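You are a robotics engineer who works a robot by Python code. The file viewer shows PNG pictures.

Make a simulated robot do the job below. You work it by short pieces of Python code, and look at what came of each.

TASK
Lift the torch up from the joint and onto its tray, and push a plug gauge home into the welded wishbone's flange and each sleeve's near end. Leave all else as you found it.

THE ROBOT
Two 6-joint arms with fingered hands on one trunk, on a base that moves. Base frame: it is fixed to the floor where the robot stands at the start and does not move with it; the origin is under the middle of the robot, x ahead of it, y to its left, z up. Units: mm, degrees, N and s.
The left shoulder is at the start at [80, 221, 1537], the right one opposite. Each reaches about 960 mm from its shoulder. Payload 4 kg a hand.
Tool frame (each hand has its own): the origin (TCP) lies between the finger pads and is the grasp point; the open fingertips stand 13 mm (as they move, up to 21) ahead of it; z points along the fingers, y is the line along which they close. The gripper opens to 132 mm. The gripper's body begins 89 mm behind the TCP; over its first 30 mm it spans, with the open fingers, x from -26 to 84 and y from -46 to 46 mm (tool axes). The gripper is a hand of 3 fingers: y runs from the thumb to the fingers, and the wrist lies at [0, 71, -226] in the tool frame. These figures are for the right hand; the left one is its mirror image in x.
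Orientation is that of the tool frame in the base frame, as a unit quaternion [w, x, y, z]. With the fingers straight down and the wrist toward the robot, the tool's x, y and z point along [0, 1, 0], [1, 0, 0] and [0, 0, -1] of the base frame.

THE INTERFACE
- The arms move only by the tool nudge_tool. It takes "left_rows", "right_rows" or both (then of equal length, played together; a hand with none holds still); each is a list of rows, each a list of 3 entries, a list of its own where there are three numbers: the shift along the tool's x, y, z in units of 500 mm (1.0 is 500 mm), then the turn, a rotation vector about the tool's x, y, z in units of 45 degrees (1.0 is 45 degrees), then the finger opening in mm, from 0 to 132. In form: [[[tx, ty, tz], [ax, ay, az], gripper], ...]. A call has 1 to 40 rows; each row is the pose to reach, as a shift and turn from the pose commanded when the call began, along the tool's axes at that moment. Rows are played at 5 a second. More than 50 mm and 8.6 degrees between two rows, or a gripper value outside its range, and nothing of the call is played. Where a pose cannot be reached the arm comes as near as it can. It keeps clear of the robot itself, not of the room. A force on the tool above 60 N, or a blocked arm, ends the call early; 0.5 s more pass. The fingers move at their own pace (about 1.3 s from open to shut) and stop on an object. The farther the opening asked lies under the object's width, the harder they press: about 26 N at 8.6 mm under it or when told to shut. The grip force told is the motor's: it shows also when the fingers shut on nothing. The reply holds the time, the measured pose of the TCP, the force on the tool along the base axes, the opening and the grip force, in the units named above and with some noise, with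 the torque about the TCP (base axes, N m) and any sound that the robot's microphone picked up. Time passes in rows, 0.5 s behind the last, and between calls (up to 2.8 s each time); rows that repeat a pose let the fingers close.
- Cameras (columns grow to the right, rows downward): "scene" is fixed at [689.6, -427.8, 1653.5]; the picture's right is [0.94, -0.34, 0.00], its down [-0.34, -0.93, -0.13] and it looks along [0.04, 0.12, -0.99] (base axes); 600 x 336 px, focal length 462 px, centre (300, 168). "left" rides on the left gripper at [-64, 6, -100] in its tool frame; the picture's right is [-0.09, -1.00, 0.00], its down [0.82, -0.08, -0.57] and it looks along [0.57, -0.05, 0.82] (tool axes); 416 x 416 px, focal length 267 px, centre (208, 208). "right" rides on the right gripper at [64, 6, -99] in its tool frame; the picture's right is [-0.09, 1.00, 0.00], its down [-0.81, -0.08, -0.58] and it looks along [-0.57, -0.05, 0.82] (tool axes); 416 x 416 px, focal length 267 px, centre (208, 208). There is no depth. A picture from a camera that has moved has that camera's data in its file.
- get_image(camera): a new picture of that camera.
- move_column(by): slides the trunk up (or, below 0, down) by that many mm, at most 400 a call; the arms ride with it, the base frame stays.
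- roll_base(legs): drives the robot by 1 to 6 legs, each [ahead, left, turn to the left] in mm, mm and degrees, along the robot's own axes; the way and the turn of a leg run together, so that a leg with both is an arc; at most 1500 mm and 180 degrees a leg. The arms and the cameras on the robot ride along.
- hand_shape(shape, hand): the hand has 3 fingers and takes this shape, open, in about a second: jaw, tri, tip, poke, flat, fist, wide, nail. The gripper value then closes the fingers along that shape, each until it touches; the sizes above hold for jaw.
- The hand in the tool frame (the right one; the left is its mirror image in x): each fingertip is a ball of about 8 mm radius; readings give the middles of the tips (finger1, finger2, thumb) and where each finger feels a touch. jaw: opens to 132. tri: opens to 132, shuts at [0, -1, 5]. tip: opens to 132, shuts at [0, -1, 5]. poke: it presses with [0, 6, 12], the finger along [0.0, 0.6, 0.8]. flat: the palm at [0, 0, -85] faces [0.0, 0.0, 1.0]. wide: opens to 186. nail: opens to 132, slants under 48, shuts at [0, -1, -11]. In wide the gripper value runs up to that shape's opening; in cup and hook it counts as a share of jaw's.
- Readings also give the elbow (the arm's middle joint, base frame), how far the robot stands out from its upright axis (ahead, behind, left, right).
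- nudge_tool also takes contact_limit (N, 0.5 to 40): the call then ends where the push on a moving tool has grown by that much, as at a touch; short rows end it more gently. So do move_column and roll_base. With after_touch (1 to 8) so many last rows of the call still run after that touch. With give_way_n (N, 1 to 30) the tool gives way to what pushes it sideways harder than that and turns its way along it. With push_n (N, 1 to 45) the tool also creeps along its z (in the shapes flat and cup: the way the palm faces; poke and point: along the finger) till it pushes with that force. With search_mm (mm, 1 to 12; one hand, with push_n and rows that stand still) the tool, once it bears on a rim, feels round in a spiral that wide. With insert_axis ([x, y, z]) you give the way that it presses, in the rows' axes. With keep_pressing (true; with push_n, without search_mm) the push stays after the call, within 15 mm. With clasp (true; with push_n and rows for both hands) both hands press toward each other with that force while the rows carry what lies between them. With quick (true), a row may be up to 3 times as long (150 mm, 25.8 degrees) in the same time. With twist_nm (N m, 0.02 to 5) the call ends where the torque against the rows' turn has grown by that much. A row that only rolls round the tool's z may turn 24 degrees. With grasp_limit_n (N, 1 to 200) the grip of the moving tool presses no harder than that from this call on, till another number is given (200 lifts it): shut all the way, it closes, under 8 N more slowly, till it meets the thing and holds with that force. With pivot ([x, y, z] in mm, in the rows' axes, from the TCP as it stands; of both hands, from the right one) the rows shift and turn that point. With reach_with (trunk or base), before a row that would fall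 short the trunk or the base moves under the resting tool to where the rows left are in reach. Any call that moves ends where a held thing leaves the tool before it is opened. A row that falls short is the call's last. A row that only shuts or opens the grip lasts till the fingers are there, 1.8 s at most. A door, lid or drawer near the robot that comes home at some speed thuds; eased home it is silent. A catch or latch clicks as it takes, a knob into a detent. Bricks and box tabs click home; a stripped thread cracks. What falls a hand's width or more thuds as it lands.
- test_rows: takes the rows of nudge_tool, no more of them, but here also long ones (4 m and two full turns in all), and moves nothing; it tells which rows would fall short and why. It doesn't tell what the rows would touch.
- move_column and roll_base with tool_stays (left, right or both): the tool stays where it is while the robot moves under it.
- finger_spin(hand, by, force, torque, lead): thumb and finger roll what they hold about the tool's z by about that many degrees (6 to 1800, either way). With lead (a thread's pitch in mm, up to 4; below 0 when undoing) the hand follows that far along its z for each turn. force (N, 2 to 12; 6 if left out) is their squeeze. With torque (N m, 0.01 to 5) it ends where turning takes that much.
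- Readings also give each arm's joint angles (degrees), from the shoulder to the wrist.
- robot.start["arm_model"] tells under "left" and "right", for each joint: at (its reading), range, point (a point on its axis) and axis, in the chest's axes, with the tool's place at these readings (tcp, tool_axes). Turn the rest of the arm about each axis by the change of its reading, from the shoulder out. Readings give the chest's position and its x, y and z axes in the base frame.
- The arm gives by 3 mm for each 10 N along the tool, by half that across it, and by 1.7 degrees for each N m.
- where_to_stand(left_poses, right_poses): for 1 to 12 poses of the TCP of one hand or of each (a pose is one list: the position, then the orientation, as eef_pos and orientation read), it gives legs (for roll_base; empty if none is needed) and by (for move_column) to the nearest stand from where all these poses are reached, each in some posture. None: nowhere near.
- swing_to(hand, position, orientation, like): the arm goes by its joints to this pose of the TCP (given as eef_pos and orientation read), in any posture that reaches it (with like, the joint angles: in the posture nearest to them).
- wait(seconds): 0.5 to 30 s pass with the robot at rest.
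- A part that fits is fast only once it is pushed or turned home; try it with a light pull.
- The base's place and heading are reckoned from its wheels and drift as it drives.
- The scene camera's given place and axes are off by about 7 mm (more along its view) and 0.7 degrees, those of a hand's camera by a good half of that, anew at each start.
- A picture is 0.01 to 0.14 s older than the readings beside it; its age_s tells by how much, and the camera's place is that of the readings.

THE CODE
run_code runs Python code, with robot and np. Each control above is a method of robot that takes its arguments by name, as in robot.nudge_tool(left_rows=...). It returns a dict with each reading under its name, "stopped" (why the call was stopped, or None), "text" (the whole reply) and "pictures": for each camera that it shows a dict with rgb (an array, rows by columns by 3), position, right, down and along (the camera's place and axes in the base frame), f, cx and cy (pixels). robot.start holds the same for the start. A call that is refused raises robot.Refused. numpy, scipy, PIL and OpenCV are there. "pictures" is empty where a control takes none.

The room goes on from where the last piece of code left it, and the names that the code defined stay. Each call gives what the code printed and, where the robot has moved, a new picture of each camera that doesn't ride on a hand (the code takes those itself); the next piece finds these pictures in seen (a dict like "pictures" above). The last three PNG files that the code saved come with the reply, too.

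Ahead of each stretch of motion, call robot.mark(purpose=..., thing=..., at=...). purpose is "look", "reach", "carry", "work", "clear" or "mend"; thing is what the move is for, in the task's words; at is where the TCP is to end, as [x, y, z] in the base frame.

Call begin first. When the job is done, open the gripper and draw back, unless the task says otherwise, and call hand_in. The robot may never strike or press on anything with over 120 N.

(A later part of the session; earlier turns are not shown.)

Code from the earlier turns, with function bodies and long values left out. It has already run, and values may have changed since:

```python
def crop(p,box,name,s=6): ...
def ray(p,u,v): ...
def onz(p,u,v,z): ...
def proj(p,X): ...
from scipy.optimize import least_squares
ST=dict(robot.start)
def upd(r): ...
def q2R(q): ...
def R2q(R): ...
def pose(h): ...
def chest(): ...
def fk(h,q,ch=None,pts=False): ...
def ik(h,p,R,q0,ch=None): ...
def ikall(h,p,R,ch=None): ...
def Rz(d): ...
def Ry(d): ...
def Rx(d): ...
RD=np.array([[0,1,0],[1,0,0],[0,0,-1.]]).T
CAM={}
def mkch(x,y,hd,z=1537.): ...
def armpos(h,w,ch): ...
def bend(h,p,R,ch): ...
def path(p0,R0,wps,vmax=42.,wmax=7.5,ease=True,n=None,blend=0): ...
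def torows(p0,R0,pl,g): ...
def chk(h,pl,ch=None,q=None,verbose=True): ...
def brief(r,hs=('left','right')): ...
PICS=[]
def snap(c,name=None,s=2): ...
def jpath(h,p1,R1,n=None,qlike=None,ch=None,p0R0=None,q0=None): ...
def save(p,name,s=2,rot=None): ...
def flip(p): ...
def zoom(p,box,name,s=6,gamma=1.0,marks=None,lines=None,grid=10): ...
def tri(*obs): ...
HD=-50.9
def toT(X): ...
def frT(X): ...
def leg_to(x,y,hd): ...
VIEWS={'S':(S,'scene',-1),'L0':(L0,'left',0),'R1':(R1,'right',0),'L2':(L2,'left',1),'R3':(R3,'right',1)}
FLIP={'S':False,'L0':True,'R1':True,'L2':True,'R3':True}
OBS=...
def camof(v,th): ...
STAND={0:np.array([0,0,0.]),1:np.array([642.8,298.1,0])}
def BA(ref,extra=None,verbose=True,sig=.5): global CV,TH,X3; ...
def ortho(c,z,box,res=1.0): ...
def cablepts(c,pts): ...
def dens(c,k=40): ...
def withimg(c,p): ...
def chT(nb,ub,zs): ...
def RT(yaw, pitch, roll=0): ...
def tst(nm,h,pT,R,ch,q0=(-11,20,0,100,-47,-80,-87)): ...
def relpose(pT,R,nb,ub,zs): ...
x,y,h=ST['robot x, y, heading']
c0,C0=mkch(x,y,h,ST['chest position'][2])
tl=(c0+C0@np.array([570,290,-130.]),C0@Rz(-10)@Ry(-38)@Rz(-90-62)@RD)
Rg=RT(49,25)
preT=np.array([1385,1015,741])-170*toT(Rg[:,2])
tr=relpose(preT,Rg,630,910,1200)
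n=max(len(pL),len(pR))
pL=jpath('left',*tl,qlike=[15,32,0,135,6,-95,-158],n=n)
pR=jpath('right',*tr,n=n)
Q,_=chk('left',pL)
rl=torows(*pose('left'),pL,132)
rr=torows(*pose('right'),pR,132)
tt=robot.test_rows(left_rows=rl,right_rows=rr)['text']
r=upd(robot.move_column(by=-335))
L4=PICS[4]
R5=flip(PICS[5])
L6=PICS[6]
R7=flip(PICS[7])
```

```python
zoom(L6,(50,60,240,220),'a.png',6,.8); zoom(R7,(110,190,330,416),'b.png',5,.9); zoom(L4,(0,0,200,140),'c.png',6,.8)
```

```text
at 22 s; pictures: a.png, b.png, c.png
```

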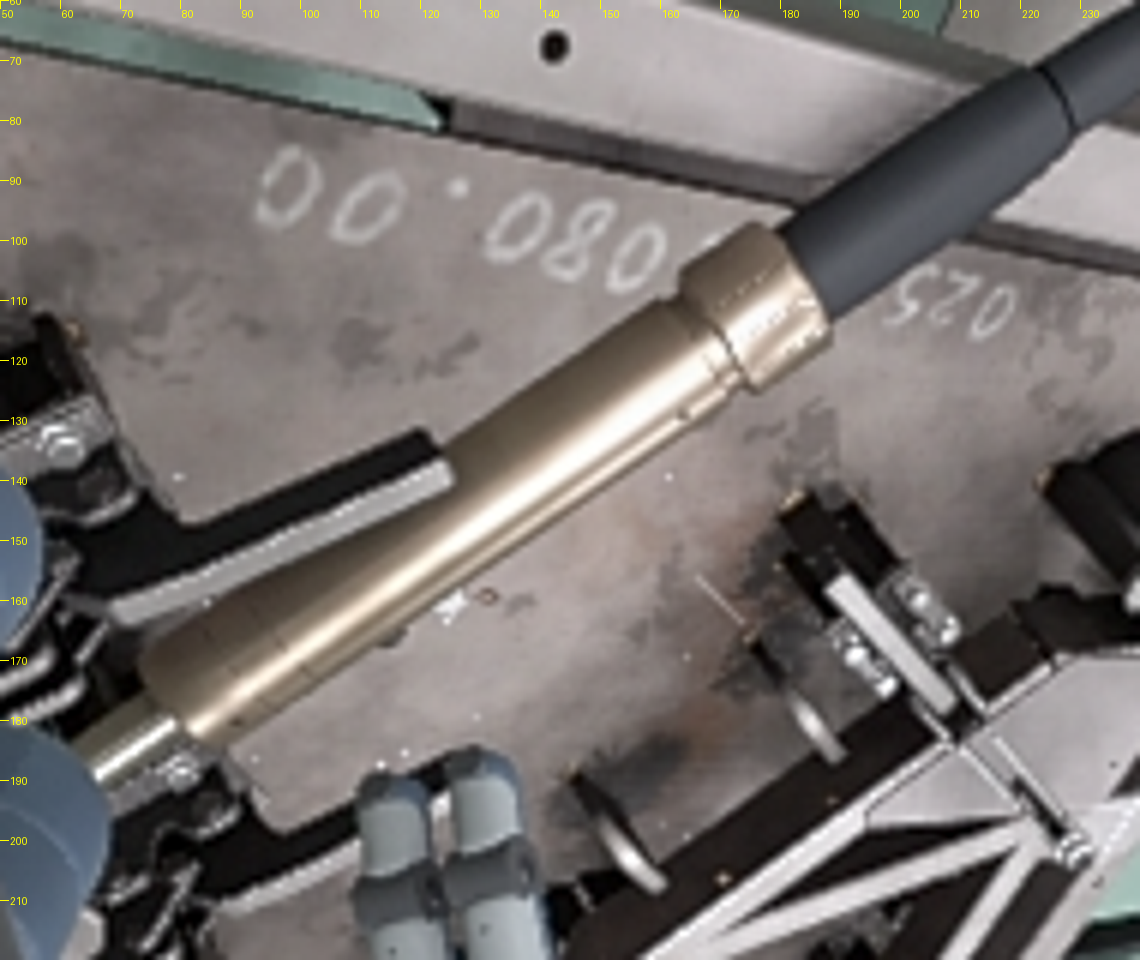

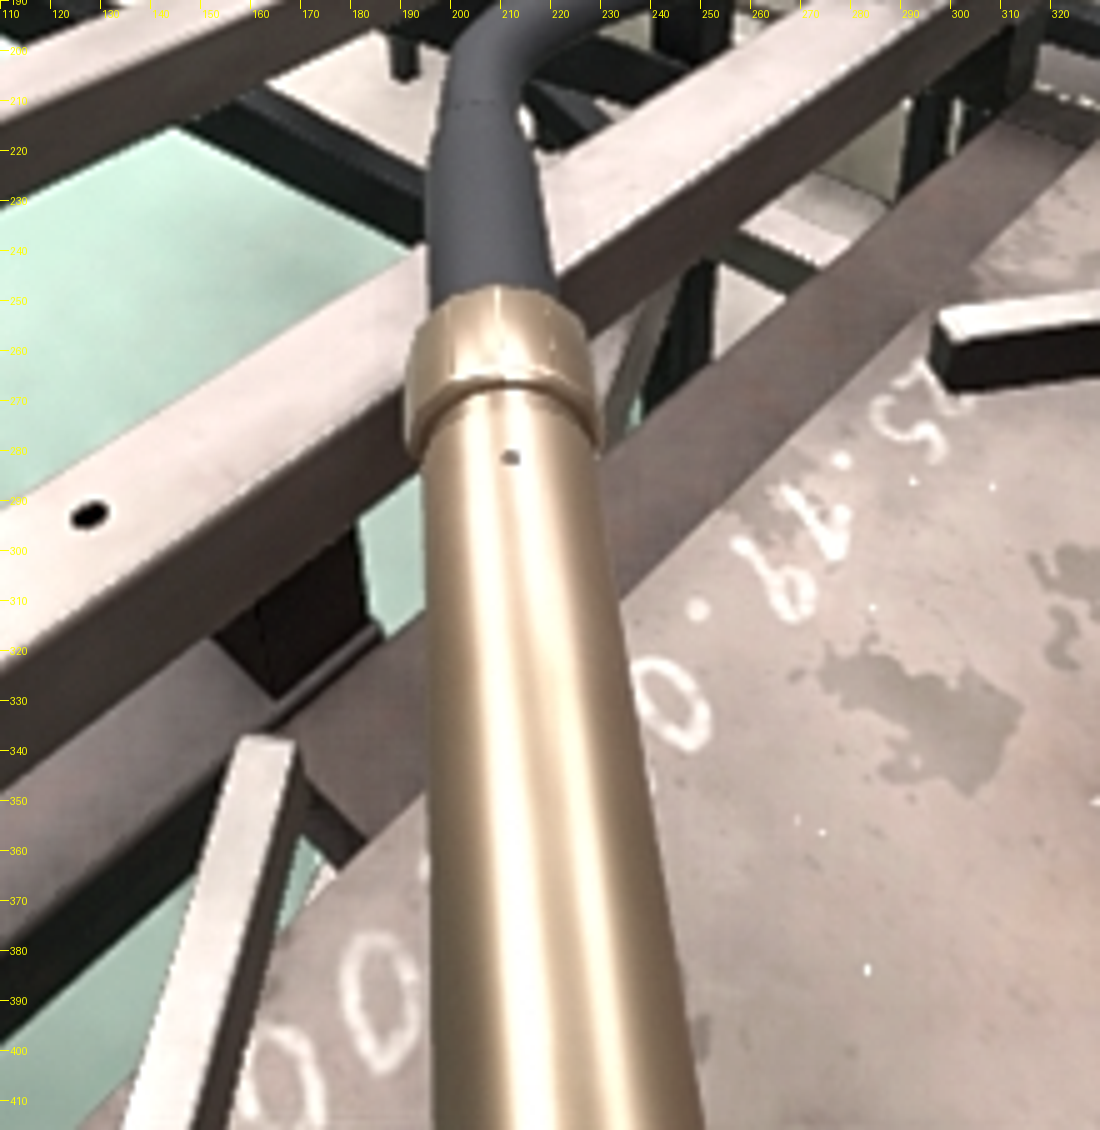

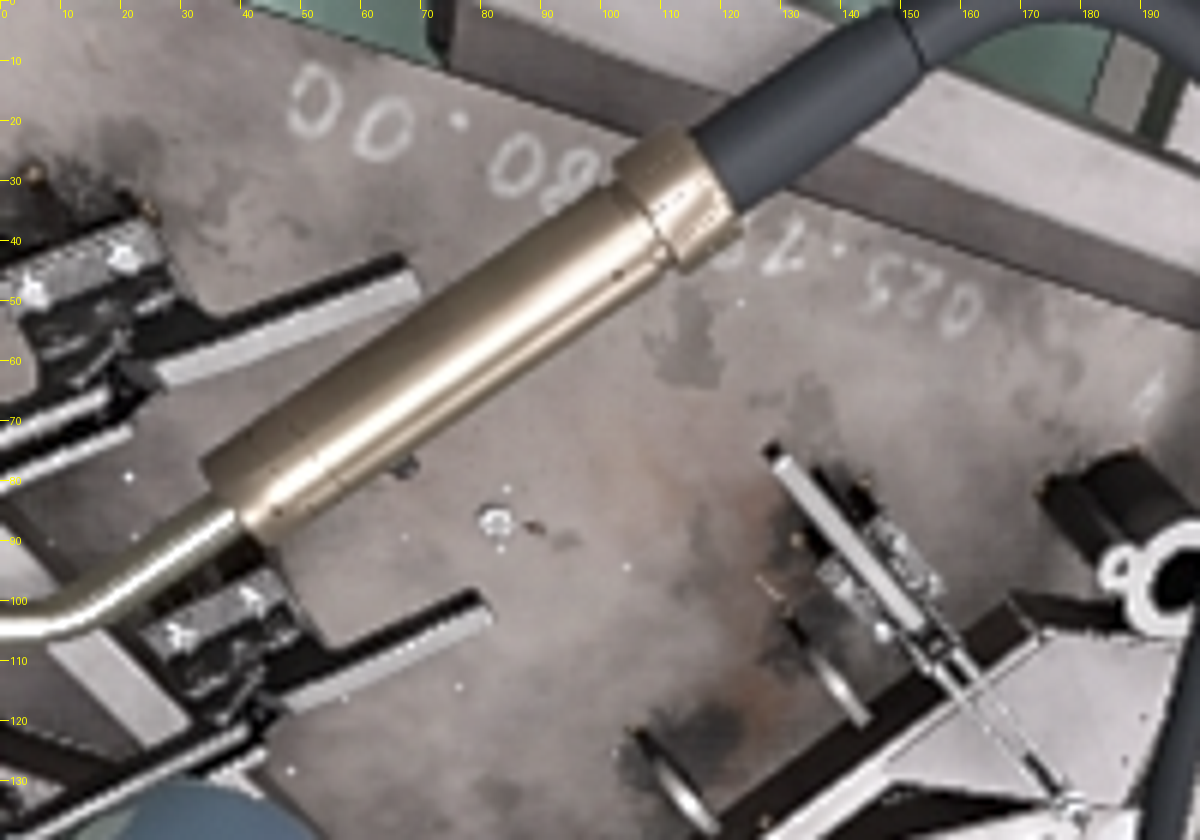

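```python
STAND[2]=np.array([1110.5,85,0])
VIEWS.update(L4=(L4,'left',2),R5=(R5,'right',2),L6=(L6,'left',2),R7=(R7,'right',2)); FLIP.update(L4=False,R5=True,L6=False,R7=True)
del OBS['spinL']
OBS['hole_r1']=dict(L2=(111.5,289),L6=(142.4,67.8),R7=(128,293))
OBS['hole_r2']=dict(L2=(44,288.7),R5=(109.7,347.2),R7=(63.5,226))
OBS['screw']=dict(L4=(103,45.7),L6=(164,129),R7=(212.2,281.4))
OBS['levL'].update(L4=(69,47.3),L6=(124.7,138.7),R7=(163.3,337.5))
OBS['levM'].update(L4=(81.5,101.7))
OBS['dot1']=dict(L4=(76.4,20.2),L6=(126.4,91.4))
OBS['spat1']=dict(L4=(123.5,50.3),L6=(161.3,139.3),R7=(284.5,311.3))
OBS['spat2']=dict(L4=(21.5,79.5))
OBS['relief']=dict(L4=(151.5,6.5),L6=(226,76),R5=(214,345),R7=(205.7,213))
OBS['trigger']=dict(L4=(67.3,77.7),R3=(56,297.7))
OBS['levF']=dict(L4=(129.5,76.3),L6=(189.5,157.5),R7=(298.5,254),L2=(159.5,256),R3=(58,266.5))
OBS['boltC']=dict(L4=(82.7,86.7),L2=(189.8,297))
OBS['handle_front'].update(L4=(38.7,84.2),L6=(78,177))
BA(2)
```

```text
scene [-2.46  8.9   1.23 -1.01  0.13  0.28]
left [-1.39  0.7   0.86 -0.31  0.15 -0.01]
right [-2.99  3.12  0.88  0.23  0.01  0.13]
st0 [16.2  -4.12  0.77]
st1 [ 3.17 -1.75 -0.1 ]
railhole      [843.4 520.9 722.7] {'S': 0.1, 'R1': 0.2, 'L0': 0.2}
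railhole2     [845.  873.4 720.3] {'R1': 0.1, 'L0': 0.1}
bolt1         [839.4 446.2 730.2] {'S': 0.0, 'R1': 0.0}
boltA         [1133.1  302.5  646.5] {'S': 0.0, 'R1': 0.2, 'R3': 0.2, 'L2': 0.1}
boltB         [1058.2  868.5  647.3] {'S': 0.6, 'L0': 0.7, 'L2': 0.1, 'R3': 1.0}
fh_near       [1098.1  916.8  690.3] {'S': 0.3, 'R1': 0.5, 'L0': 0.5, 'L2': 0.3, 'R3': 0.5}
fh_far        [1190.8  913.7  688.2] {'L2': 0.2, 'R3': 0.2}
slot          [1110.2  605.   727.8] {'S': 0.1, 'R1': 0.2, 'L2': 0.1, 'R3': 0.1}
nozzletip     [1113.6  820.   739.1] {'S': 0.5, 'R1': 1.4, 'L0': 0.6, 'L2': 0.4, 'R3': 0.3}
sl1           [1092.4  562.9  702.2] {'R1': 0.6, 'L0': 0.5, 'L2': 0.2, 'R3': 0.3}
sl2           [1336.6  563.2  701.5] {'R1': 0.1, 'L2': 0.3, 'R3': 0.2}
handle_back   [1451.4 1080.9  742.8] {'R1': 0.9, 'L0': 0.3, 'L2': 0.9}
handle_front  [1294.1  903.6  740. ] {'R1': 0.7, 'L0': 0.3, 'L2': 0.2, 'R3': 0.4, 'L4': 0.2, 'L6': 1.7}
bend          [1237.3  841.4  739.2] {'R1': 0.7, 'L0': 1.2, 'L2': 0.4, 'R3': 0.5}
cable1        [1556.3 1180.8  746.6] {'R1': 1.1, 'L0': 0.8, 'L2': 1.7}
gaugeUp       [882.7 261.  822.5] {'S': 0.2, 'R1': 0.4, 'R3': 0.4}
g1end         [878.3 423.1 764.5] {'S': 0.4, 'R1': 0.4}
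g2end         [878.2 348.1 764.6] {'S': 0.5, 'R1': 0.4}
clampTop      [1111.9  562.3  793.2] {'S': 0.3, 'R1': 0.8, 'L2': 0.6, 'R3': 0.3}
tack1         [1055.4  669.9  645.2] {'S': 0.2, 'L2': 0.4, 'R3': 0.3, 'R1': 1.2, 'L0': 0.9}
tack2         [1055.2  824.7  644.9] {'S': 0.2, 'L2': 0.2, 'R3': 0.1, 'R1': 0.9}
lever1        [1111.7  329.5  701.1] {'S': 0.8, 'R1': 0.4, 'L2': 0.5, 'R3': 0.2}
lever2        [1353.8  330.5  700.7] {'R1': 0.1, 'L2': 0.2, 'R3': 0.1}
cbolt         [1093.1  458.2  654.6] {'S': 0.2, 'L2': 0.6, 'R3': 0.3}
levL          [1342.8 1017.   766.7] {'L2': 1.2, 'R3': 0.3, 'R1': 0.9, 'L4': 0.5, 'L6': 0.7, 'R7': 0.2}
levM          [1388.8  886.2  763.3] {'L2': 0.3, 'R3': 0.5, 'R1': 0.4, 'L0': 0.5, 'L4': 0.3}
spinM         [1217.8  747.4  784.6] {'L2': 0.2, 'R3': 0.2}
gplate        [981.8 461.4 728.3] {'S': 0.0, 'L2': 0.1, 'R3': 0.1}
gplate2       [983.2 232.1 727.9] {'S': 0.3, 'R3': 0.2}
hole_r1       [1363.8 1121.4  721.9] {'L2': 0.6, 'L6': 0.3, 'R7': 0.3}
hole_r2       [1366.7 1328.9  721.3] {'L2': 0.2, 'R5': 0.4, 'R7': 0.2}
screw         [1419.1 1036.6  757.2] {'L4': 0.2, 'L6': 0.6, 'R7': 0.4}
dot1          [1390.5 1040.1  643.4] {'L4': 0.2, 'L6': 0.1}
spat1         [1478.7  982.3  701.6] {'L4': 15.8, 'L6': 6.3, 'R7': 0.2}
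relief        [1522.7 1151.1  742.4] {'L4': 0.8, 'L6': 1.5, 'R5': 1.0, 'R7': 1.6}
trigger       [1355.9  932.3  738.6] {'L4': 0.0, 'R3': 0.0}
levF          [1495.9  984.4  774.3] {'L4': 0.3, 'L6': 0.5, 'R7': 0.1, 'L2': 0.0, 'R3': 0.1}
boltC         [1428.8  870.7  647.7] {'L4': 0.1, 'L2': 0.1}
at 22 s; pictures: none, as the robot has not moved
```

```python
del OBS['spat1']; BA(2,verbose=False); print({k:TH[k].round(2) for k in('left','right','st0','st1')})
edges=[('R7',194.5,290),('R7',195.6,340),('R7',196.6,414),('R7',230.3,288),('R7',239,340),('R7',250.8,414),
('L6',158.5,110.5),('L6',126,132.6),('L6',168.5,127.3),('L6',130,155.3),('L6',90,182.5),('L6',85,159.7),
('L4',99,31),('L4',71,49.8),('L4',35,75.5),('L4',110,44.3),('L4',80,67.5),('L4',47,90)]
def cylfit(edges,A,B,r0):
    def f(x):
        a=A+frT([x[0],-x[0],x[1]]);b=B+frT([x[2],-x[2],x[3]]); d=(b-a)/np.linalg.norm(b-a); out=[]
        for v,u_,v_ in edges:
            o,e=ray(CV[v],u_,v_); n=np.cross(d,e); out.append(abs((o-a)@n)/np.linalg.norm(n)-x[4])
        return out
    s=least_squares(f,[0,0,0,0,r0]); x=s.x
    return A+frT([x[0],-x[0],x[1]]),B+frT([x[2],-x[2],x[3]]),x[4],s.fun
HA,HB,HR,res=cylfit(edges,X3['handle_front'],X3['handle_back'],18)
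dH=(HB-HA)/np.linalg.norm(HB-HA); pH=np.cross(dH,[0,0,1]); pH/=np.linalg.norm(pH)
print(toT(HA),toT(HB),HR,res.round(1),toT(dH),np.degrees(np.arctan2(*toT(dH)[1::-1])))
for k in('levL','levM','screw','trigger','nozzletip','bend','relief','handle_back','levF'):
    d=X3[k]-HA; print(k,np.array([d@dH,d@pH,d[2]]).round(1))
for uv in [(168,338.5),(158,337),(146,415),(135,415)]:
    d=onz(CV['R7'],*uv,X3['levL'][2])-HA; print(uv,np.array([d@dH,d@pH,d[2]]).round(1))
```

```text
{'left': array([-1.32,  0.65,  0.96, -0.3 ,  0.14, -0.01]), 'right': array([-2.93,  3.13,  0.78,  0.24,  0.  ,  0.12]), 'st0': array([16.48, -3.82,  0.77]), 'st1': array([ 3.52, -1.6 , -0.11])}
[1296.531  901.329  734.96 ] [1455.156 1077.183  737.141] 18.704024147491268 [ 0.4  0.4  0.9  1.2  1.   0.4 -1.5 -0.8 -1.2  0.7 -0.2  1.2 -0.7  0.5 -0.3 -2.8  0.9  0. ] [0.67  0.743 0.009] 47.94870122996252
levL [117.2 -43.1  31.6]
levM [51.1 78.7 28.1]
screw [182.8   0.4  22.1]
trigger [63.1 23.4  3.4]
nozzletip [-182.7  -81.5    4. ]
bend [-84.   -3.9   4.1]
relief [337.    0.6   7.2]
handle_back [237.2  -5.3   7.7]
levF [195.5  92.4  39.3]
(168, 338.5) [116.1 -39.4  31.6]
(158, 337) [118.1 -47.5  31.6]
(146, 415) [ 65.2 -49.7  31.6]
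(135, 415) [ 65.8 -56.6  31.6]
at 22 s; pictures: none, as the robot has not moved
```

```python
def go(h,wps,g=None,blend=0,n=None,test=True,vmax=42.,wmax=7.5,**kw):
    p0,R0=pose(h); pl=path(p0,R0,wps,blend=blend,n=n,vmax=vmax,wmax=wmax)
    if g is None: g=GRIP[h]
    rows=torows(p0,R0,pl,g)
    if test:
        tt=robot.test_rows(**{h+'_rows':rows})['text']
        if not tt.startswith('every row'): print(tt); chk(h,pl); return None
    r=upd(robot.nudge_tool(**{h+'_rows':rows},**kw)); GRIP[h]=g[-1] if hasattr(g,'__len__') else g
    brief(r,(h,)); print('TCP in table frame',toT(pose(h)[0]).round(1),'tips',r[h+'_fingertips']); return r
GRIP={'left':132,'right':132}
HA=HA+[0,0,3]; HB=HB+[0,0,2]
Gt=HA+dH*153; Gt[2]=743.5; Rg=RT(48,12)
print(toT(Gt))
c=chT(660,470,1200)
tst('over','right',[1400,80,900],RT(8,12),c); tst('place','right',[1440,80,748],RT(8,12),c)
c=chT(634,915,1200)
tst('pick','right',toT(Gt),Rg,c);tst('lift','right',toT(Gt)+[0,0,170],Rg,c)
robot.mark(purpose='reach',thing='torch',at=Gt.round().tolist())
r=go('right',[(Gt-55*Rg[:,2],Rg)],g=62,vmax=30)
def add(name,c,st,fl):
    p=snap(c); p=flip(p) if fl else p; VIEWS[name]=(p,c,st); FLIP[name]=fl; CV[name]=camof(name,TH); return CV[name]
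L8=add('L8','left',2,False); R9=add('R9','right',2,True)
zoom(L8,(50,60,240,260),'a.png',5,.8,marks=[Gt]); zoom(R9,(0,0,416,416),'right.png',2.5,.9,grid=20,marks=[Gt,HA+dH*153,HA+dH*200,X3['screw'],X3['levL']])
```

```text
[1399.005 1014.934  743.5  ]
over       [  10.   47.    0.   74.  -34.  -95. -115.] err 0 elbow [1037.  198.  974.]
place      [  9.  49.   0.  45. -36. -73. -99.] err 0 elbow [1045.  200.  984.]
pick       [-29.  65.   0.  12. -40. -58. -89.] err 4 elbow [1026.  868. 1077.]
lift       [ -29.   62.    0.   46.  -34.  -84. -109.] err 0 elbow [1021.  865. 1061.]
t 23.5 stopped: None
right [1658.2, -447.0, 797.3] [0.103, 0.024, 0.994, -0.003] F [-0.6, 0.4, 0.2] T [0.02, 0.0, 0.01] w 60.0 0.2 q [-28.6, 53.8, 0.0, 43.4, -35.2, -74.6, -102.1]
base [1110.6, 84.9, -50.7] chest [1115.6, 80.0, 1203.7]
  > right joints allow a turn about the tool's z of: [20.0, -60.0]
TCP in table frame [1392.7 1004.9  797.3] tips [[12.7, 38.5, 4.9], [-12.3, 36.7, 5.2], [0.4, -39.0, 3.4]]
pic 8 left [1704.   -74.2 1129. ] [-0.047 -0.893 -0.448]
pic 9 right [1574.8 -436.7  880.4] [ 0.727 -0.087 -0.682]
at 23 s; pictures: scene, a.png, right.png
```

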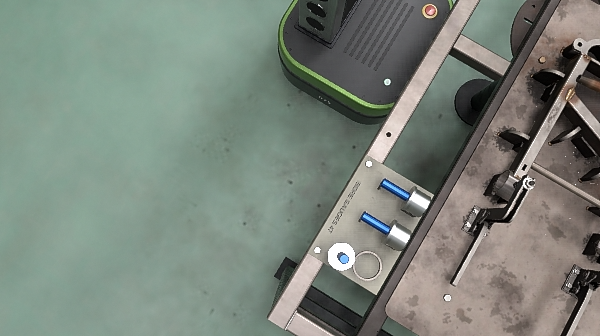

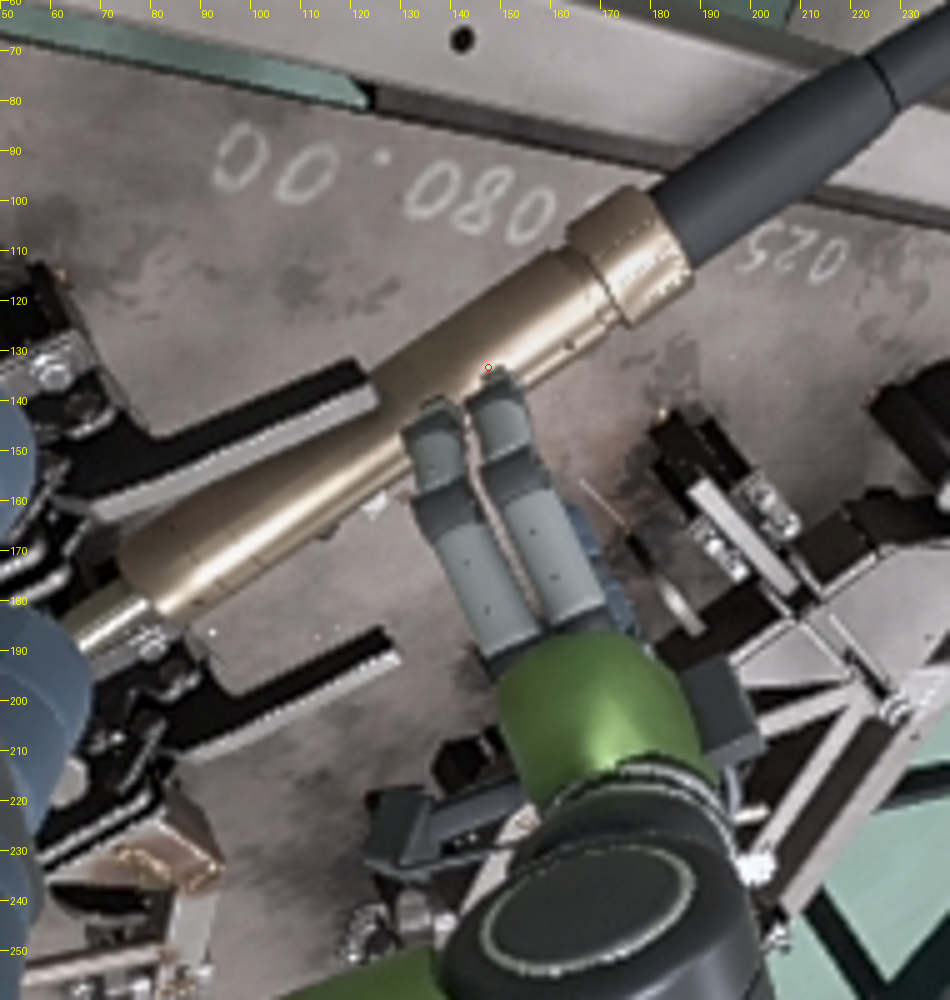

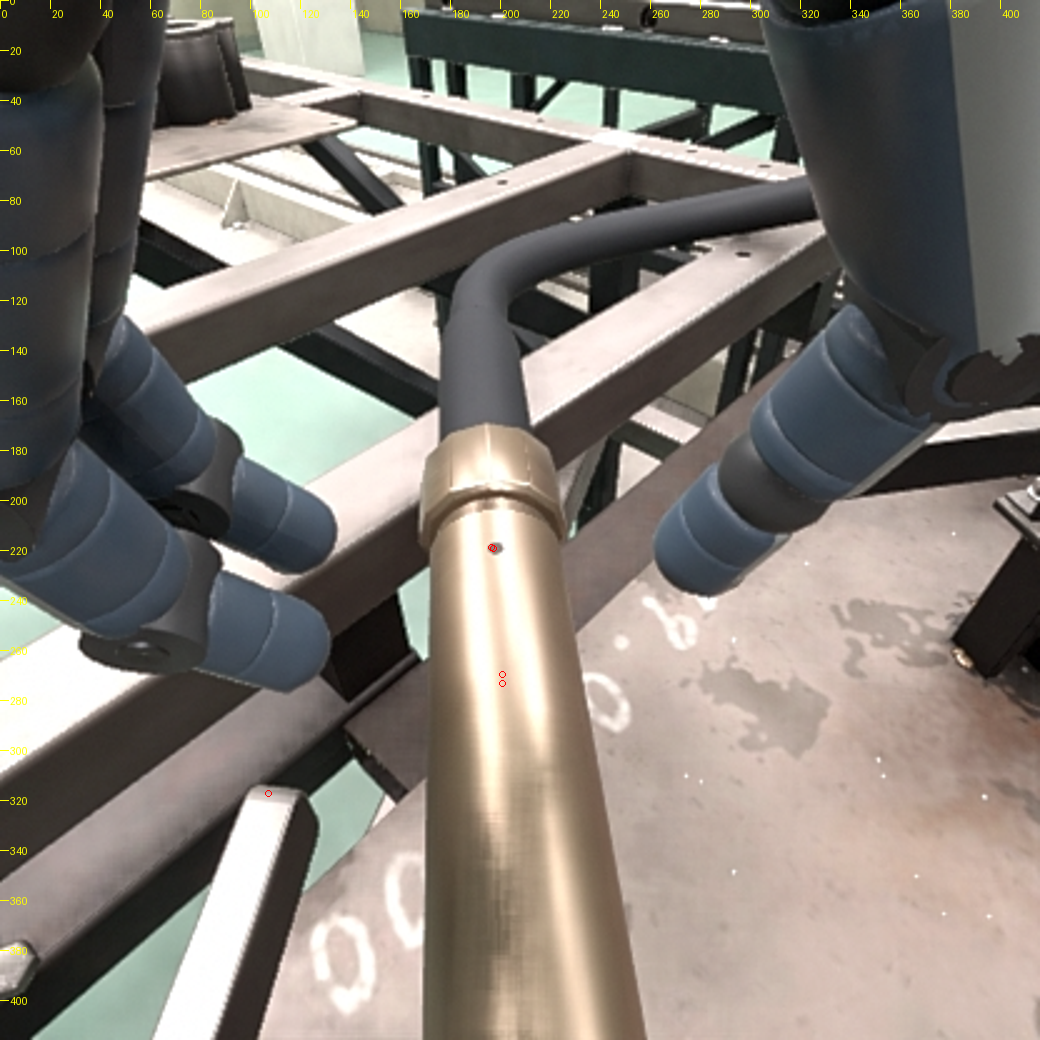

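```python
def circle(C,ax,r,n=48):
    ax=np.array(ax,float); ax/=np.linalg.norm(ax); a=np.cross(ax,[0,0,1] if abs(ax[2])<.9 else [1,0,0]); a/=np.linalg.norm(a); b=np.cross(ax,a)
    return [C+r*(np.cos(t)*a+np.sin(t)*b) for t in np.linspace(0,2*np.pi,n)]
def toolpose_from_pic(p,h,fl):
    # reported camera pose -> tool pose of the same readings
    M=np.array([p['right'],p['down'],p['along']]).T@(np.diag([-1,-1,1.]) if fl else np.eye(3))
    R=M@CAMN[h][1].T; return np.array(p['position'])-R@CAMN[h][0],R
# nominal camera in tool frame from the text and readings
for i,p in enumerate(PICS[-1:]):
    pp,RR=pose('right'); print(RR.T@(p['position']-pp), RR.T@np.array([p['right'],p['down'],p['along']]).T)
def tipcircles(c,h):
    pp,RR=pose(h); return [circle(pp+RR@np.array(t),pp+RR@np.array(t)-c['position'],8) for t in ST[h+'_fingertips']]
zoom(R9,(70,170,310,290),'a.png',5,.8,lines=tipcircles(R9,'right'))
zoom(VIEWS['R9'][0],(70,170,310,290),'b.png',5,.8,lines=tipcircles(VIEWS['R9'][0],'right'))
```

```text
[ 64.977   6.169 -98.525] [[-0.092 -0.813 -0.575]
 [ 0.996 -0.077 -0.051]
 [-0.002 -0.577  0.817]]
at 23 s; pictures: a.png, b.png
```

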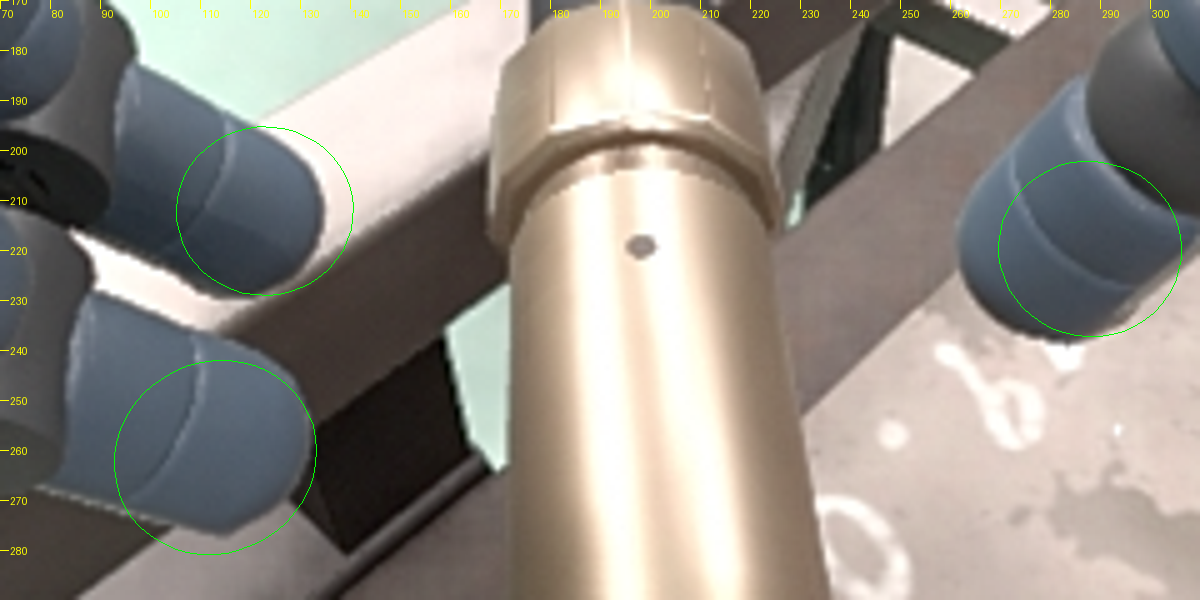

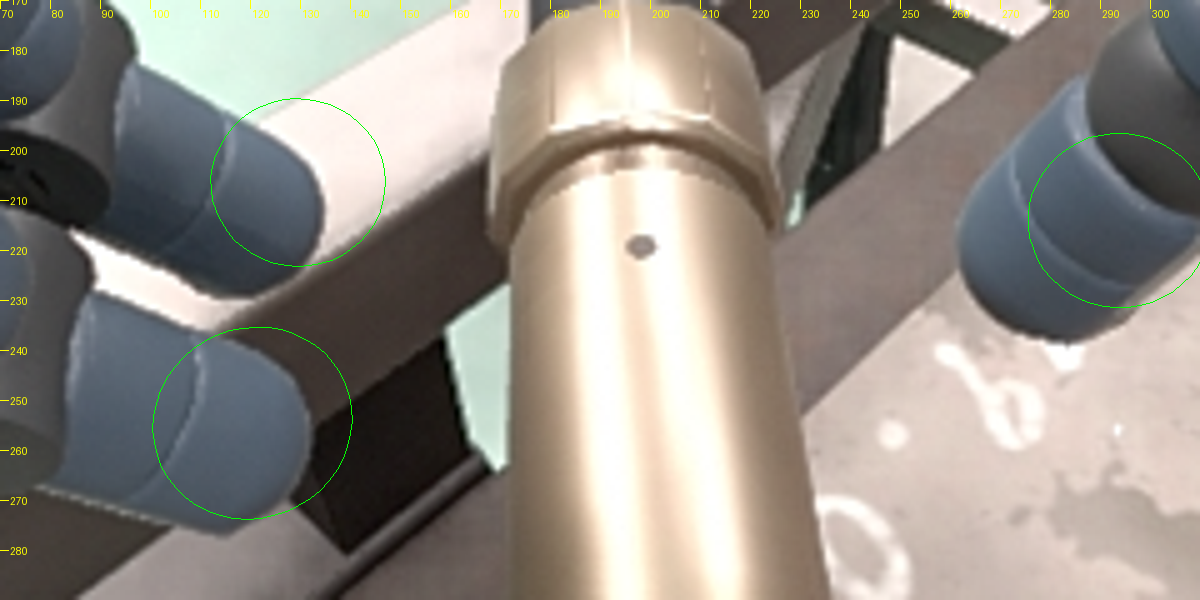

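```python
pp,RR=pose('right')
TIPS=[('R9',pp+RR@np.array(t),uv) for t,uv in zip(ST['right_fingertips'],[(112.5,258.3),(117,212.7),(279.5,220.5)])]
OBS['screw']['R9']=(198.2,219.2); OBS['hole_r3']=dict(R9=(297,101.5),R7=(285.3,188.6),L6=(271.5,100.2)); OBS['levL']['R9']=(109,315)
OBS['spat1']=dict(R9=(353.5,310),R7=(284.5,311.3)); del OBS['spat1']
def tipres(th,X,cv):
    out=[]
    for v,Xw,uv in TIPS:
        s=VIEWS[v][2]; Y=np.array(Xw,float)
        if 'st%d'%s in th:
            e=th['st%d'%s]; Y=Rz(e[2])@(Y-STAND[s])+STAND[s]+[e[0],e[1],0]
        out.append((proj(cv[v],Y)-uv)/2.5)
    return out
BA(2,extra=tipres,verbose=False); print({k:TH[k].round(2) for k in('left','right','st0','st1')}, [(x*2.5).round(1) for x in tipres(TH,X3,CV)])
e2=edges+[('R9',171.7,240),('R9',169.5,410),('R9',229,240),('R9',257.5,410)]
HA,HB,HR,res=cylfit(e2,X3['handle_front'],X3['handle_back'],18); dH=(HB-HA)/np.linalg.norm(HB-HA); pH=np.cross(dH,[0,0,1]); pH/=np.linalg.norm(pH)
print(toT(HA),toT(HB),HR,res.round(1))
for k in('levL','screw','trigger','nozzletip','bend','relief'):
    d=X3[k]-HA; print(k,toT(X3[k]).round(1),np.array([d@dH,d@pH,d[2]]).round(1))
d=Gt-HA; print('Gt',np.array([d@dH,d@pH,d[2]]).round(1)); d=pp-HA; print('now',np.array([d@dH,d@pH,d[2]]).round(1))
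```

```text
{'left': array([-0.59,  0.53,  0.36, -0.38,  0.15,  0.03]), 'right': array([-5.15,  2.84, -0.48,  0.14,  0.02,  0.13]), 'st0': array([11.18, -1.26,  0.7 ]), 'st1': array([ 2.04, -0.37, -0.2 ])} [array([-2.9,  1.6]), array([ 2.7, -1.1]), array([ 2.5, -1.4])]
[1298.276  899.807  733.473] [1457.987 1076.107  735.629] 19.02494726129921 [ 0.6  0.5  0.9  0.8  0.6  0.1 -1.7 -1.  -1.4  0.5 -0.4  1.  -0.8  0.4 -0.6 -3.3  0.6 -0.3  0.5  0.3  2.   0.8]
levL [1344.7 1016.1  765.4] [117.7 -43.7  31.9]
screw [1421.6 1035.6  755.8] [183.6   0.2  22.3]
trigger [1358.2  931.2  737. ] [63.5 23.3  3.5]
nozzletip [1114.6  818.8  736.9] [-183.3  -81.7    3.5]
bend [1239.   840.   737.3] [-84.1  -3.8   3.8]
relief [1525.4 1150.6  741.2] [338.4  -0.1   7.8]
Gt [153.   -2.6  10. ]
now [141.9  -0.6  63.8]
at 23 s; pictures: none, as the robot has not moved
```

```python
Gt=HA+dH*154; Gt[2]=736
robot.mark(purpose='reach',thing='torch',at=Gt.round().tolist())
r=go('right',[(Gt+[0,0,48],Rg)],g=60,n=2)
if r and not r['stopped']:
    r=upd(robot.move_column(by=float(Gt[2]-pose('right')[0][2]),contact_limit=8)); brief(r); print(toT(pose('right')[0]),toT(Gt))
L10=add('L10','left',2,False); R11=add('R11','right',2,True)
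zoom(L10,(50,60,240,260),'a.png',5,.8,marks=[Gt]); zoom(R11,(0,0,416,416),'right.png',2.5,.9,grid=20,marks=[Gt,X3['screw'],X3['levL']],lines=tipcircles(R11,'right'))
```

```text
t 24.5 stopped: None
right [1671.1, -446.0, 783.9] [0.104, 0.024, 0.994, -0.003] F [-0.1, 0.5, -0.3] T [0.0, 0.03, 0.03] w 59.9 0.0 q [-29.0, 58.2, 0.0, 32.7, -36.5, -69.6, -97.9]
base [1110.6, 84.9, -50.7] chest [1115.7, 80.0, 1203.7]
  > right joints allow a turn about the tool's z of: [10.0, -60.0]
TCP in table frame [1400.  1015.6  783.9] tips [[12.7, 38.5, 4.9], [-12.3, 36.7, 5.2], [0.4, -39.0, 3.4]]
t 27.9 stopped: None
left [1701.8, -179.2, 1024.0] [0.004, -0.456, 0.828, -0.326] F [-0.3, 0.3, -0.5] T [0.01, 0.02, -0.03] w 131.9 0.0 q [12.9, 26.9, 0.0, 141.5, 4.4, -93.1, -163.4]
right [1671.7, -446.8, 735.4] [0.104, 0.024, 0.994, -0.003] F [-1.2, -0.1, -0.4] T [0.03, 0.0, -0.02] w 59.9 0.1 q [-29.0, 58.1, 0.0, 33.1, -36.4, -69.8, -98.1]
base [1110.6, 84.9, -50.7] chest [1113.9, 79.1, 1155.1]
[1401.038 1015.531  735.4  ] [1401.664 1013.934  736.   ]
pic 10 left [1705.2  -73.8 1081. ] [-0.045 -0.893 -0.448]
pic 11 right [1588.5 -437.5  819.7] [ 0.726 -0.089 -0.682]
at 28 s; pictures: scene, a.png, right.png
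```

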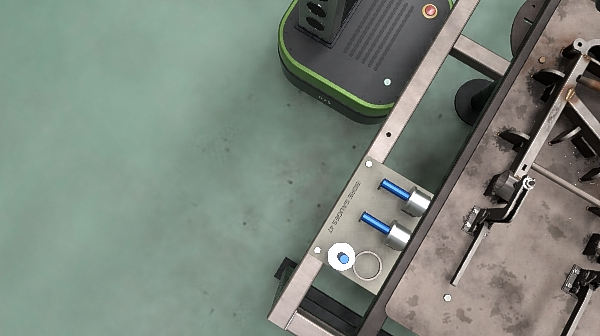

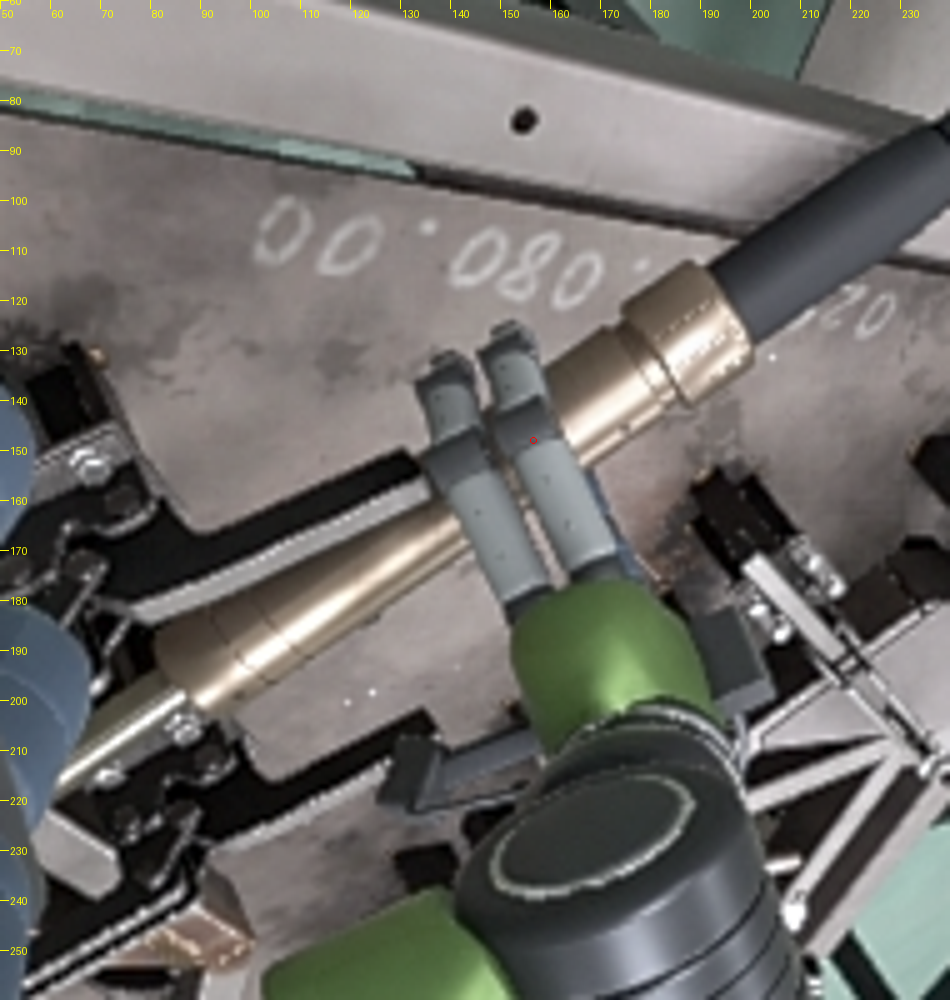

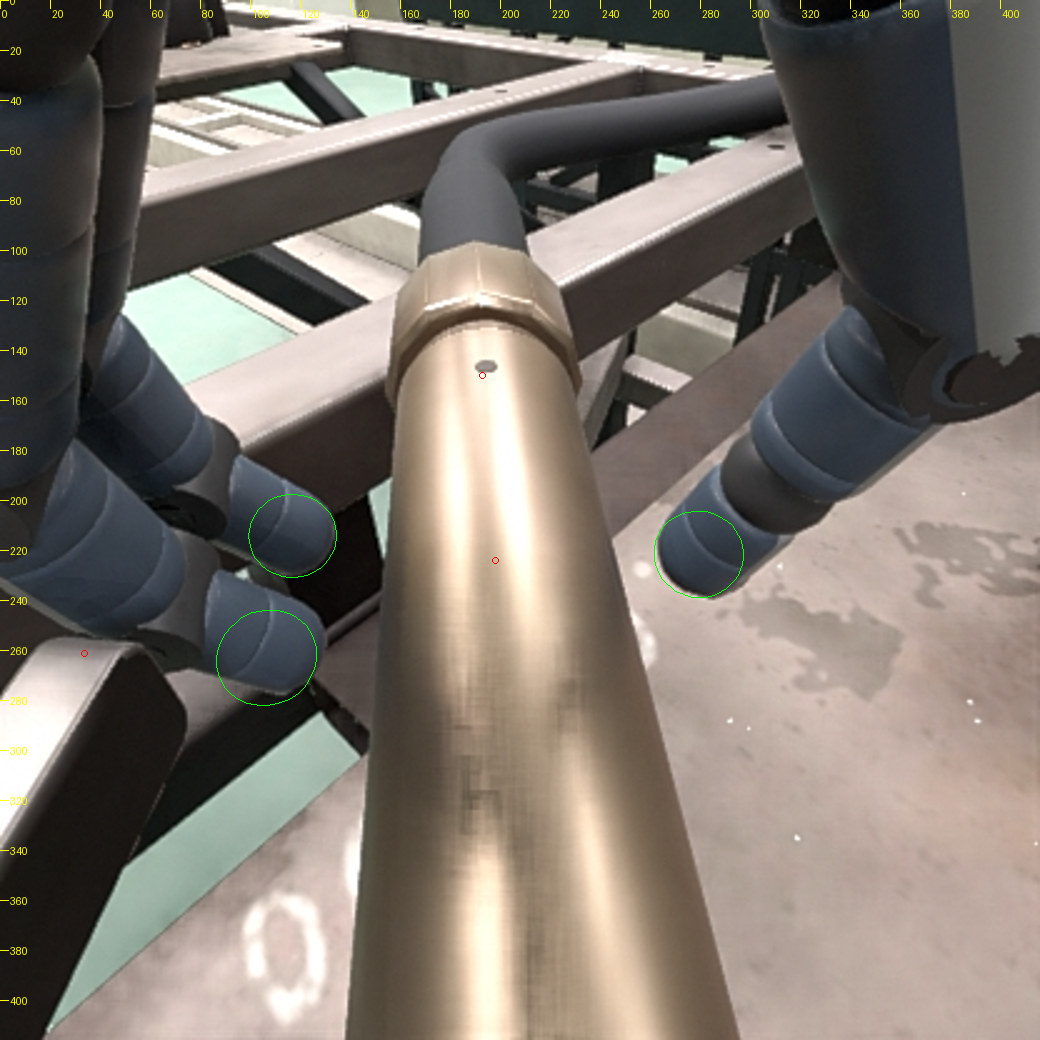

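```python
robot.mark(purpose='reach',thing='torch',at=Gt.round().tolist())
r=upd(robot.nudge_tool(right_rows=[[[0,0,0],[0,0,0],0]])); GRIP['right']=0; brief(r,('right',)); print(r['right_fingertips']); print([l for l in r['text'].split('\n') if 'right' in l and 'touch' in l])
R12=add('R12','right',2,True)
zoom(R12,(0,0,416,416),'right.png',2,.9,grid=20,marks=[Gt,X3['screw'],X3['levL']],lines=tipcircles(R12,'right'))
```

```text
t 29.6 stopped: None
right [1671.4, -446.2, 733.2] [0.104, 0.024, 0.994, -0.003] F [1.0, -1.8, -0.4] T [0.0, 0.0, 0.02] w 34.5 26.4 q [-29.0, 58.1, 0.0, 32.9, -36.5, -69.7, -98.0]
base [1110.6, 84.9, -50.7] chest [1114.1, 78.6, 1155.1]
  > right_touch: [[11.0, 19.5, 2.0], [-10.8, 19.2, 4.7], [-0.4, -19.5, 3.0]]
  > right joints allow a turn about the tool's z of: [10.0, -60.0]
[[12.0, 23.2, 4.8], [-12.4, 23.8, 5.1], [0.1, -25.3, 3.1]]
['right_touch: [[11.0, 19.5, 2.0], [-10.8, 19.2, 4.7], [-0.4, -19.5, 3.0]]']
pic 12 right [1587.8 -436.1  815.9] [ 0.725 -0.089 -0.683]
at 30 s; pictures: scene, right.png
```

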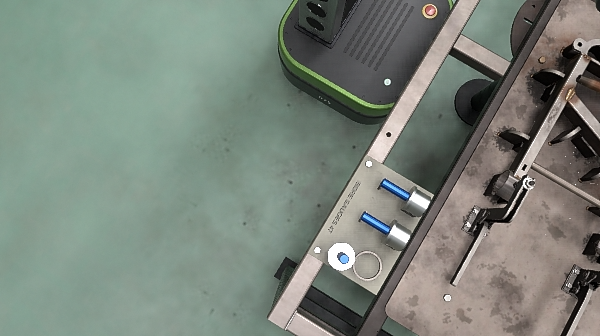

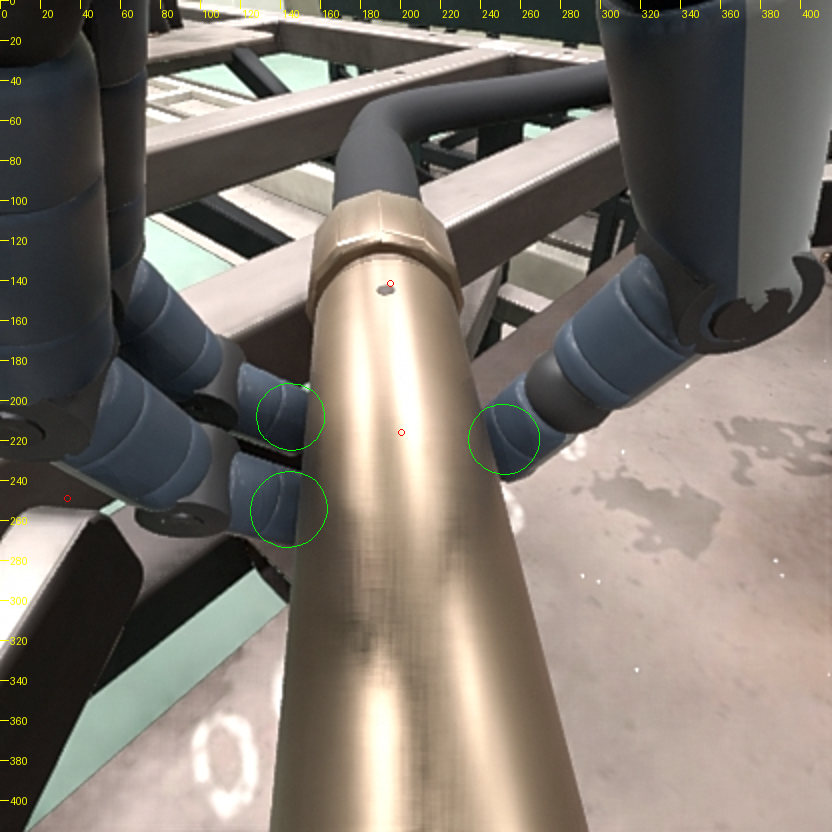

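```python
robot.mark(purpose='carry',thing='torch',at=frT([1440,80,745]).round().tolist())
p0,R0=pose('right')
r=go('right',[(p0+[0,0,30],R0)],vmax=10)
print('F,T tool',R0.T@np.array(r['right_force']),R0.T@np.array(r['right_ft_torque']))
L13=add('L13','left',2,False); R14=add('R14','right',2,True)
zoom(L13,(0,0,416,416),'a.png',2,.8,grid=20); zoom(R14,(0,0,416,416),'right.png',2,.9,grid=20)
```

```text
t 31.8 stopped: None
right [1670.6, -445.0, 766.2] [0.107, 0.027, 0.994, -0.001] F [-0.3, 0.4, -14.0] T [0.05, 0.02, -0.1] w 33.8 25.6 q [-29.1, 57.0, 0.0, 40.6, -35.2, -75.0, -101.5]
base [1110.6, 84.9, -50.7] chest [1115.7, 77.6, 1155.2]
  > right_touch: [[11.5, 18.6, 3.4], [-10.8, 19.3, 5.1], [-0.6, -18.8, 2.5]]
  > right joints allow a turn about the tool's z of: [10.0, -60.0]
TCP in table frame [1398.9 1015.8  766.2] tips [[11.4, 23.6, 5.4], [-12.1, 25.1, 5.4], [-0.2, -24.1, 3.1]]
F,T tool [ 3.21   0.399 13.63 ] [-0.027  0.022  0.108]
pic 13 left [1705.1  -75.7 1081.2] [-0.048 -0.892 -0.449]
pic 14 right [1588.9 -434.8  849.7] [ 0.73  -0.092 -0.677]
at 32 s; pictures: scene, a.png, right.png
```

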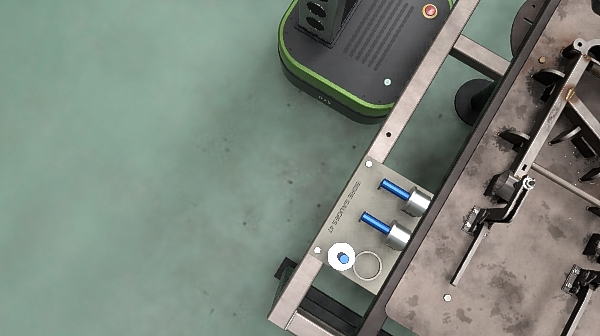

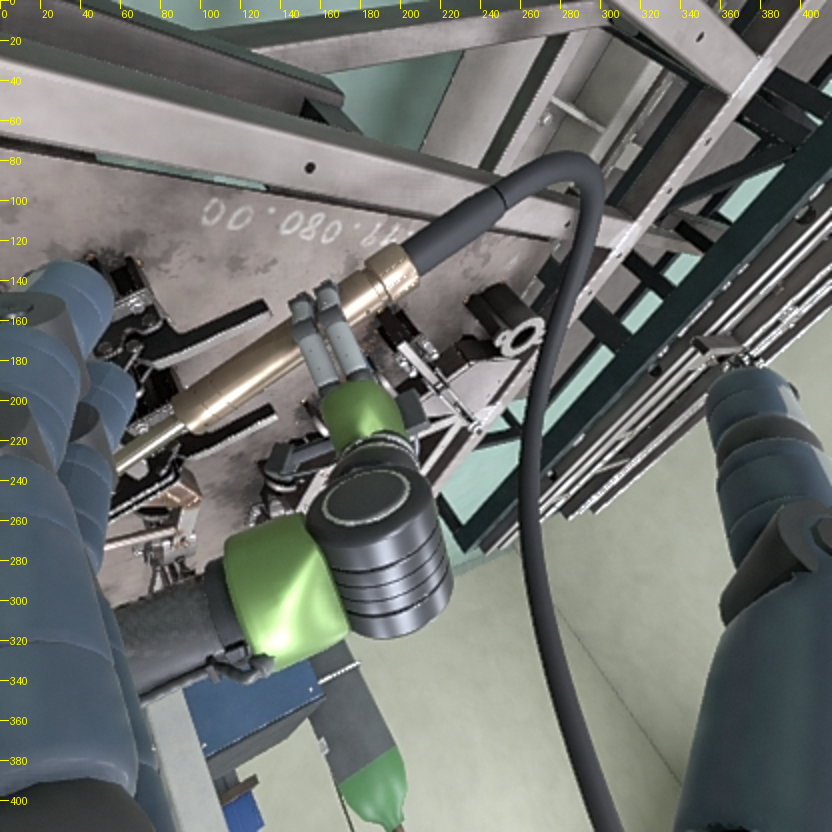

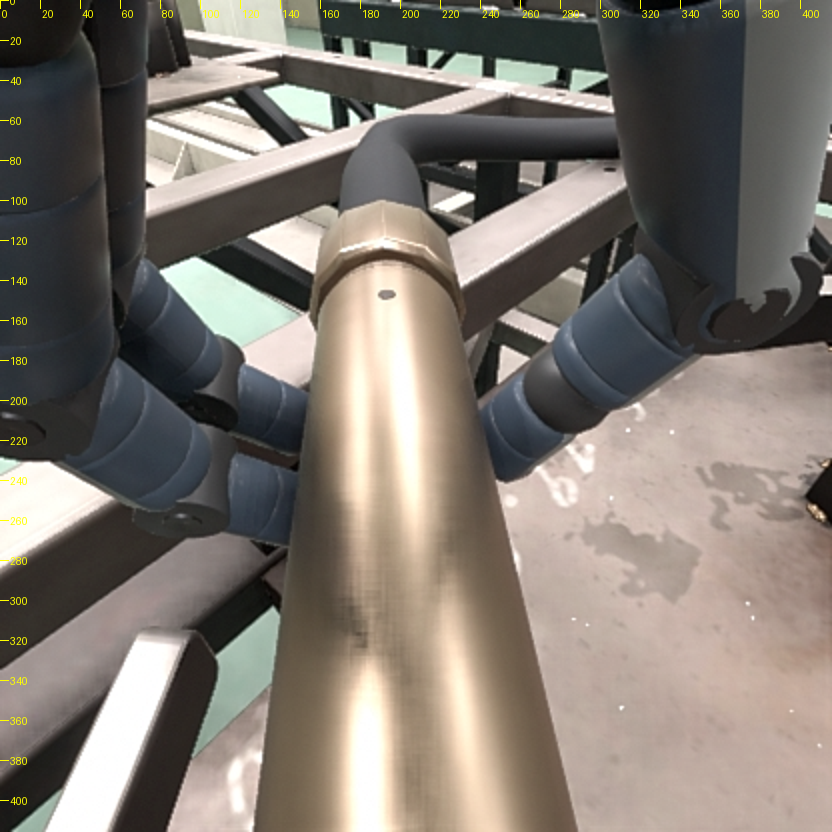

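```python
r=go('right',[(frT([1392,1005,880]),RT(45,12)),(frT([1385,830,925]),RT(30,12))],blend=2.5,vmax=26,wmax=4)
p0,R0=pose('right'); print('F,T tool',R0.T@np.array(r['right_force']),R0.T@np.array(r['right_ft_torque']))
L15=add('L15','left',2,False); R16=add('R16','right',2,True)
zoom(L15,(0,0,416,416),'a.png',2,.8,grid=20); zoom(R16,(0,0,416,416),'right.png',2,.9,grid=20)
```

```text
t 35.2 stopped: None
right [1518.8, -553.7, 923.6] [0.102, 0.177, 0.979, -0.017] F [0.2, 0.7, -14.6] T [0.17, -0.01, 0.27] w 33.0 25.7 q [-16.0, 53.2, 0.0, 76.3, -36.9, -103.7, -117.1]
base [1110.6, 84.8, -50.7] chest [1116.3, 76.3, 1154.7]
  > right_touch: [[9.2, 16.1, 2.7], [-11.0, 20.0, 5.4], [-0.3, -19.9, 2.8]]
  > right joints allow a turn about the tool's z of: [20.0, -60.0]
TCP in table frame [1387.6  829.5  923.6] tips [[12.2, 22.2, 4.6], [-12.1, 25.1, 5.4], [0.0, -24.8, 4.2]]
F,T tool [ 3.059  0.685 14.278] [-0.215  0.051 -0.231]
pic 15 left [1704.8  -76.1 1081.2] [-0.048 -0.892 -0.45 ]
pic 16 right [1440.9 -518.8 1008.6] [ 0.663 -0.303 -0.684]
at 35 s; pictures: scene, a.png, right.png
```

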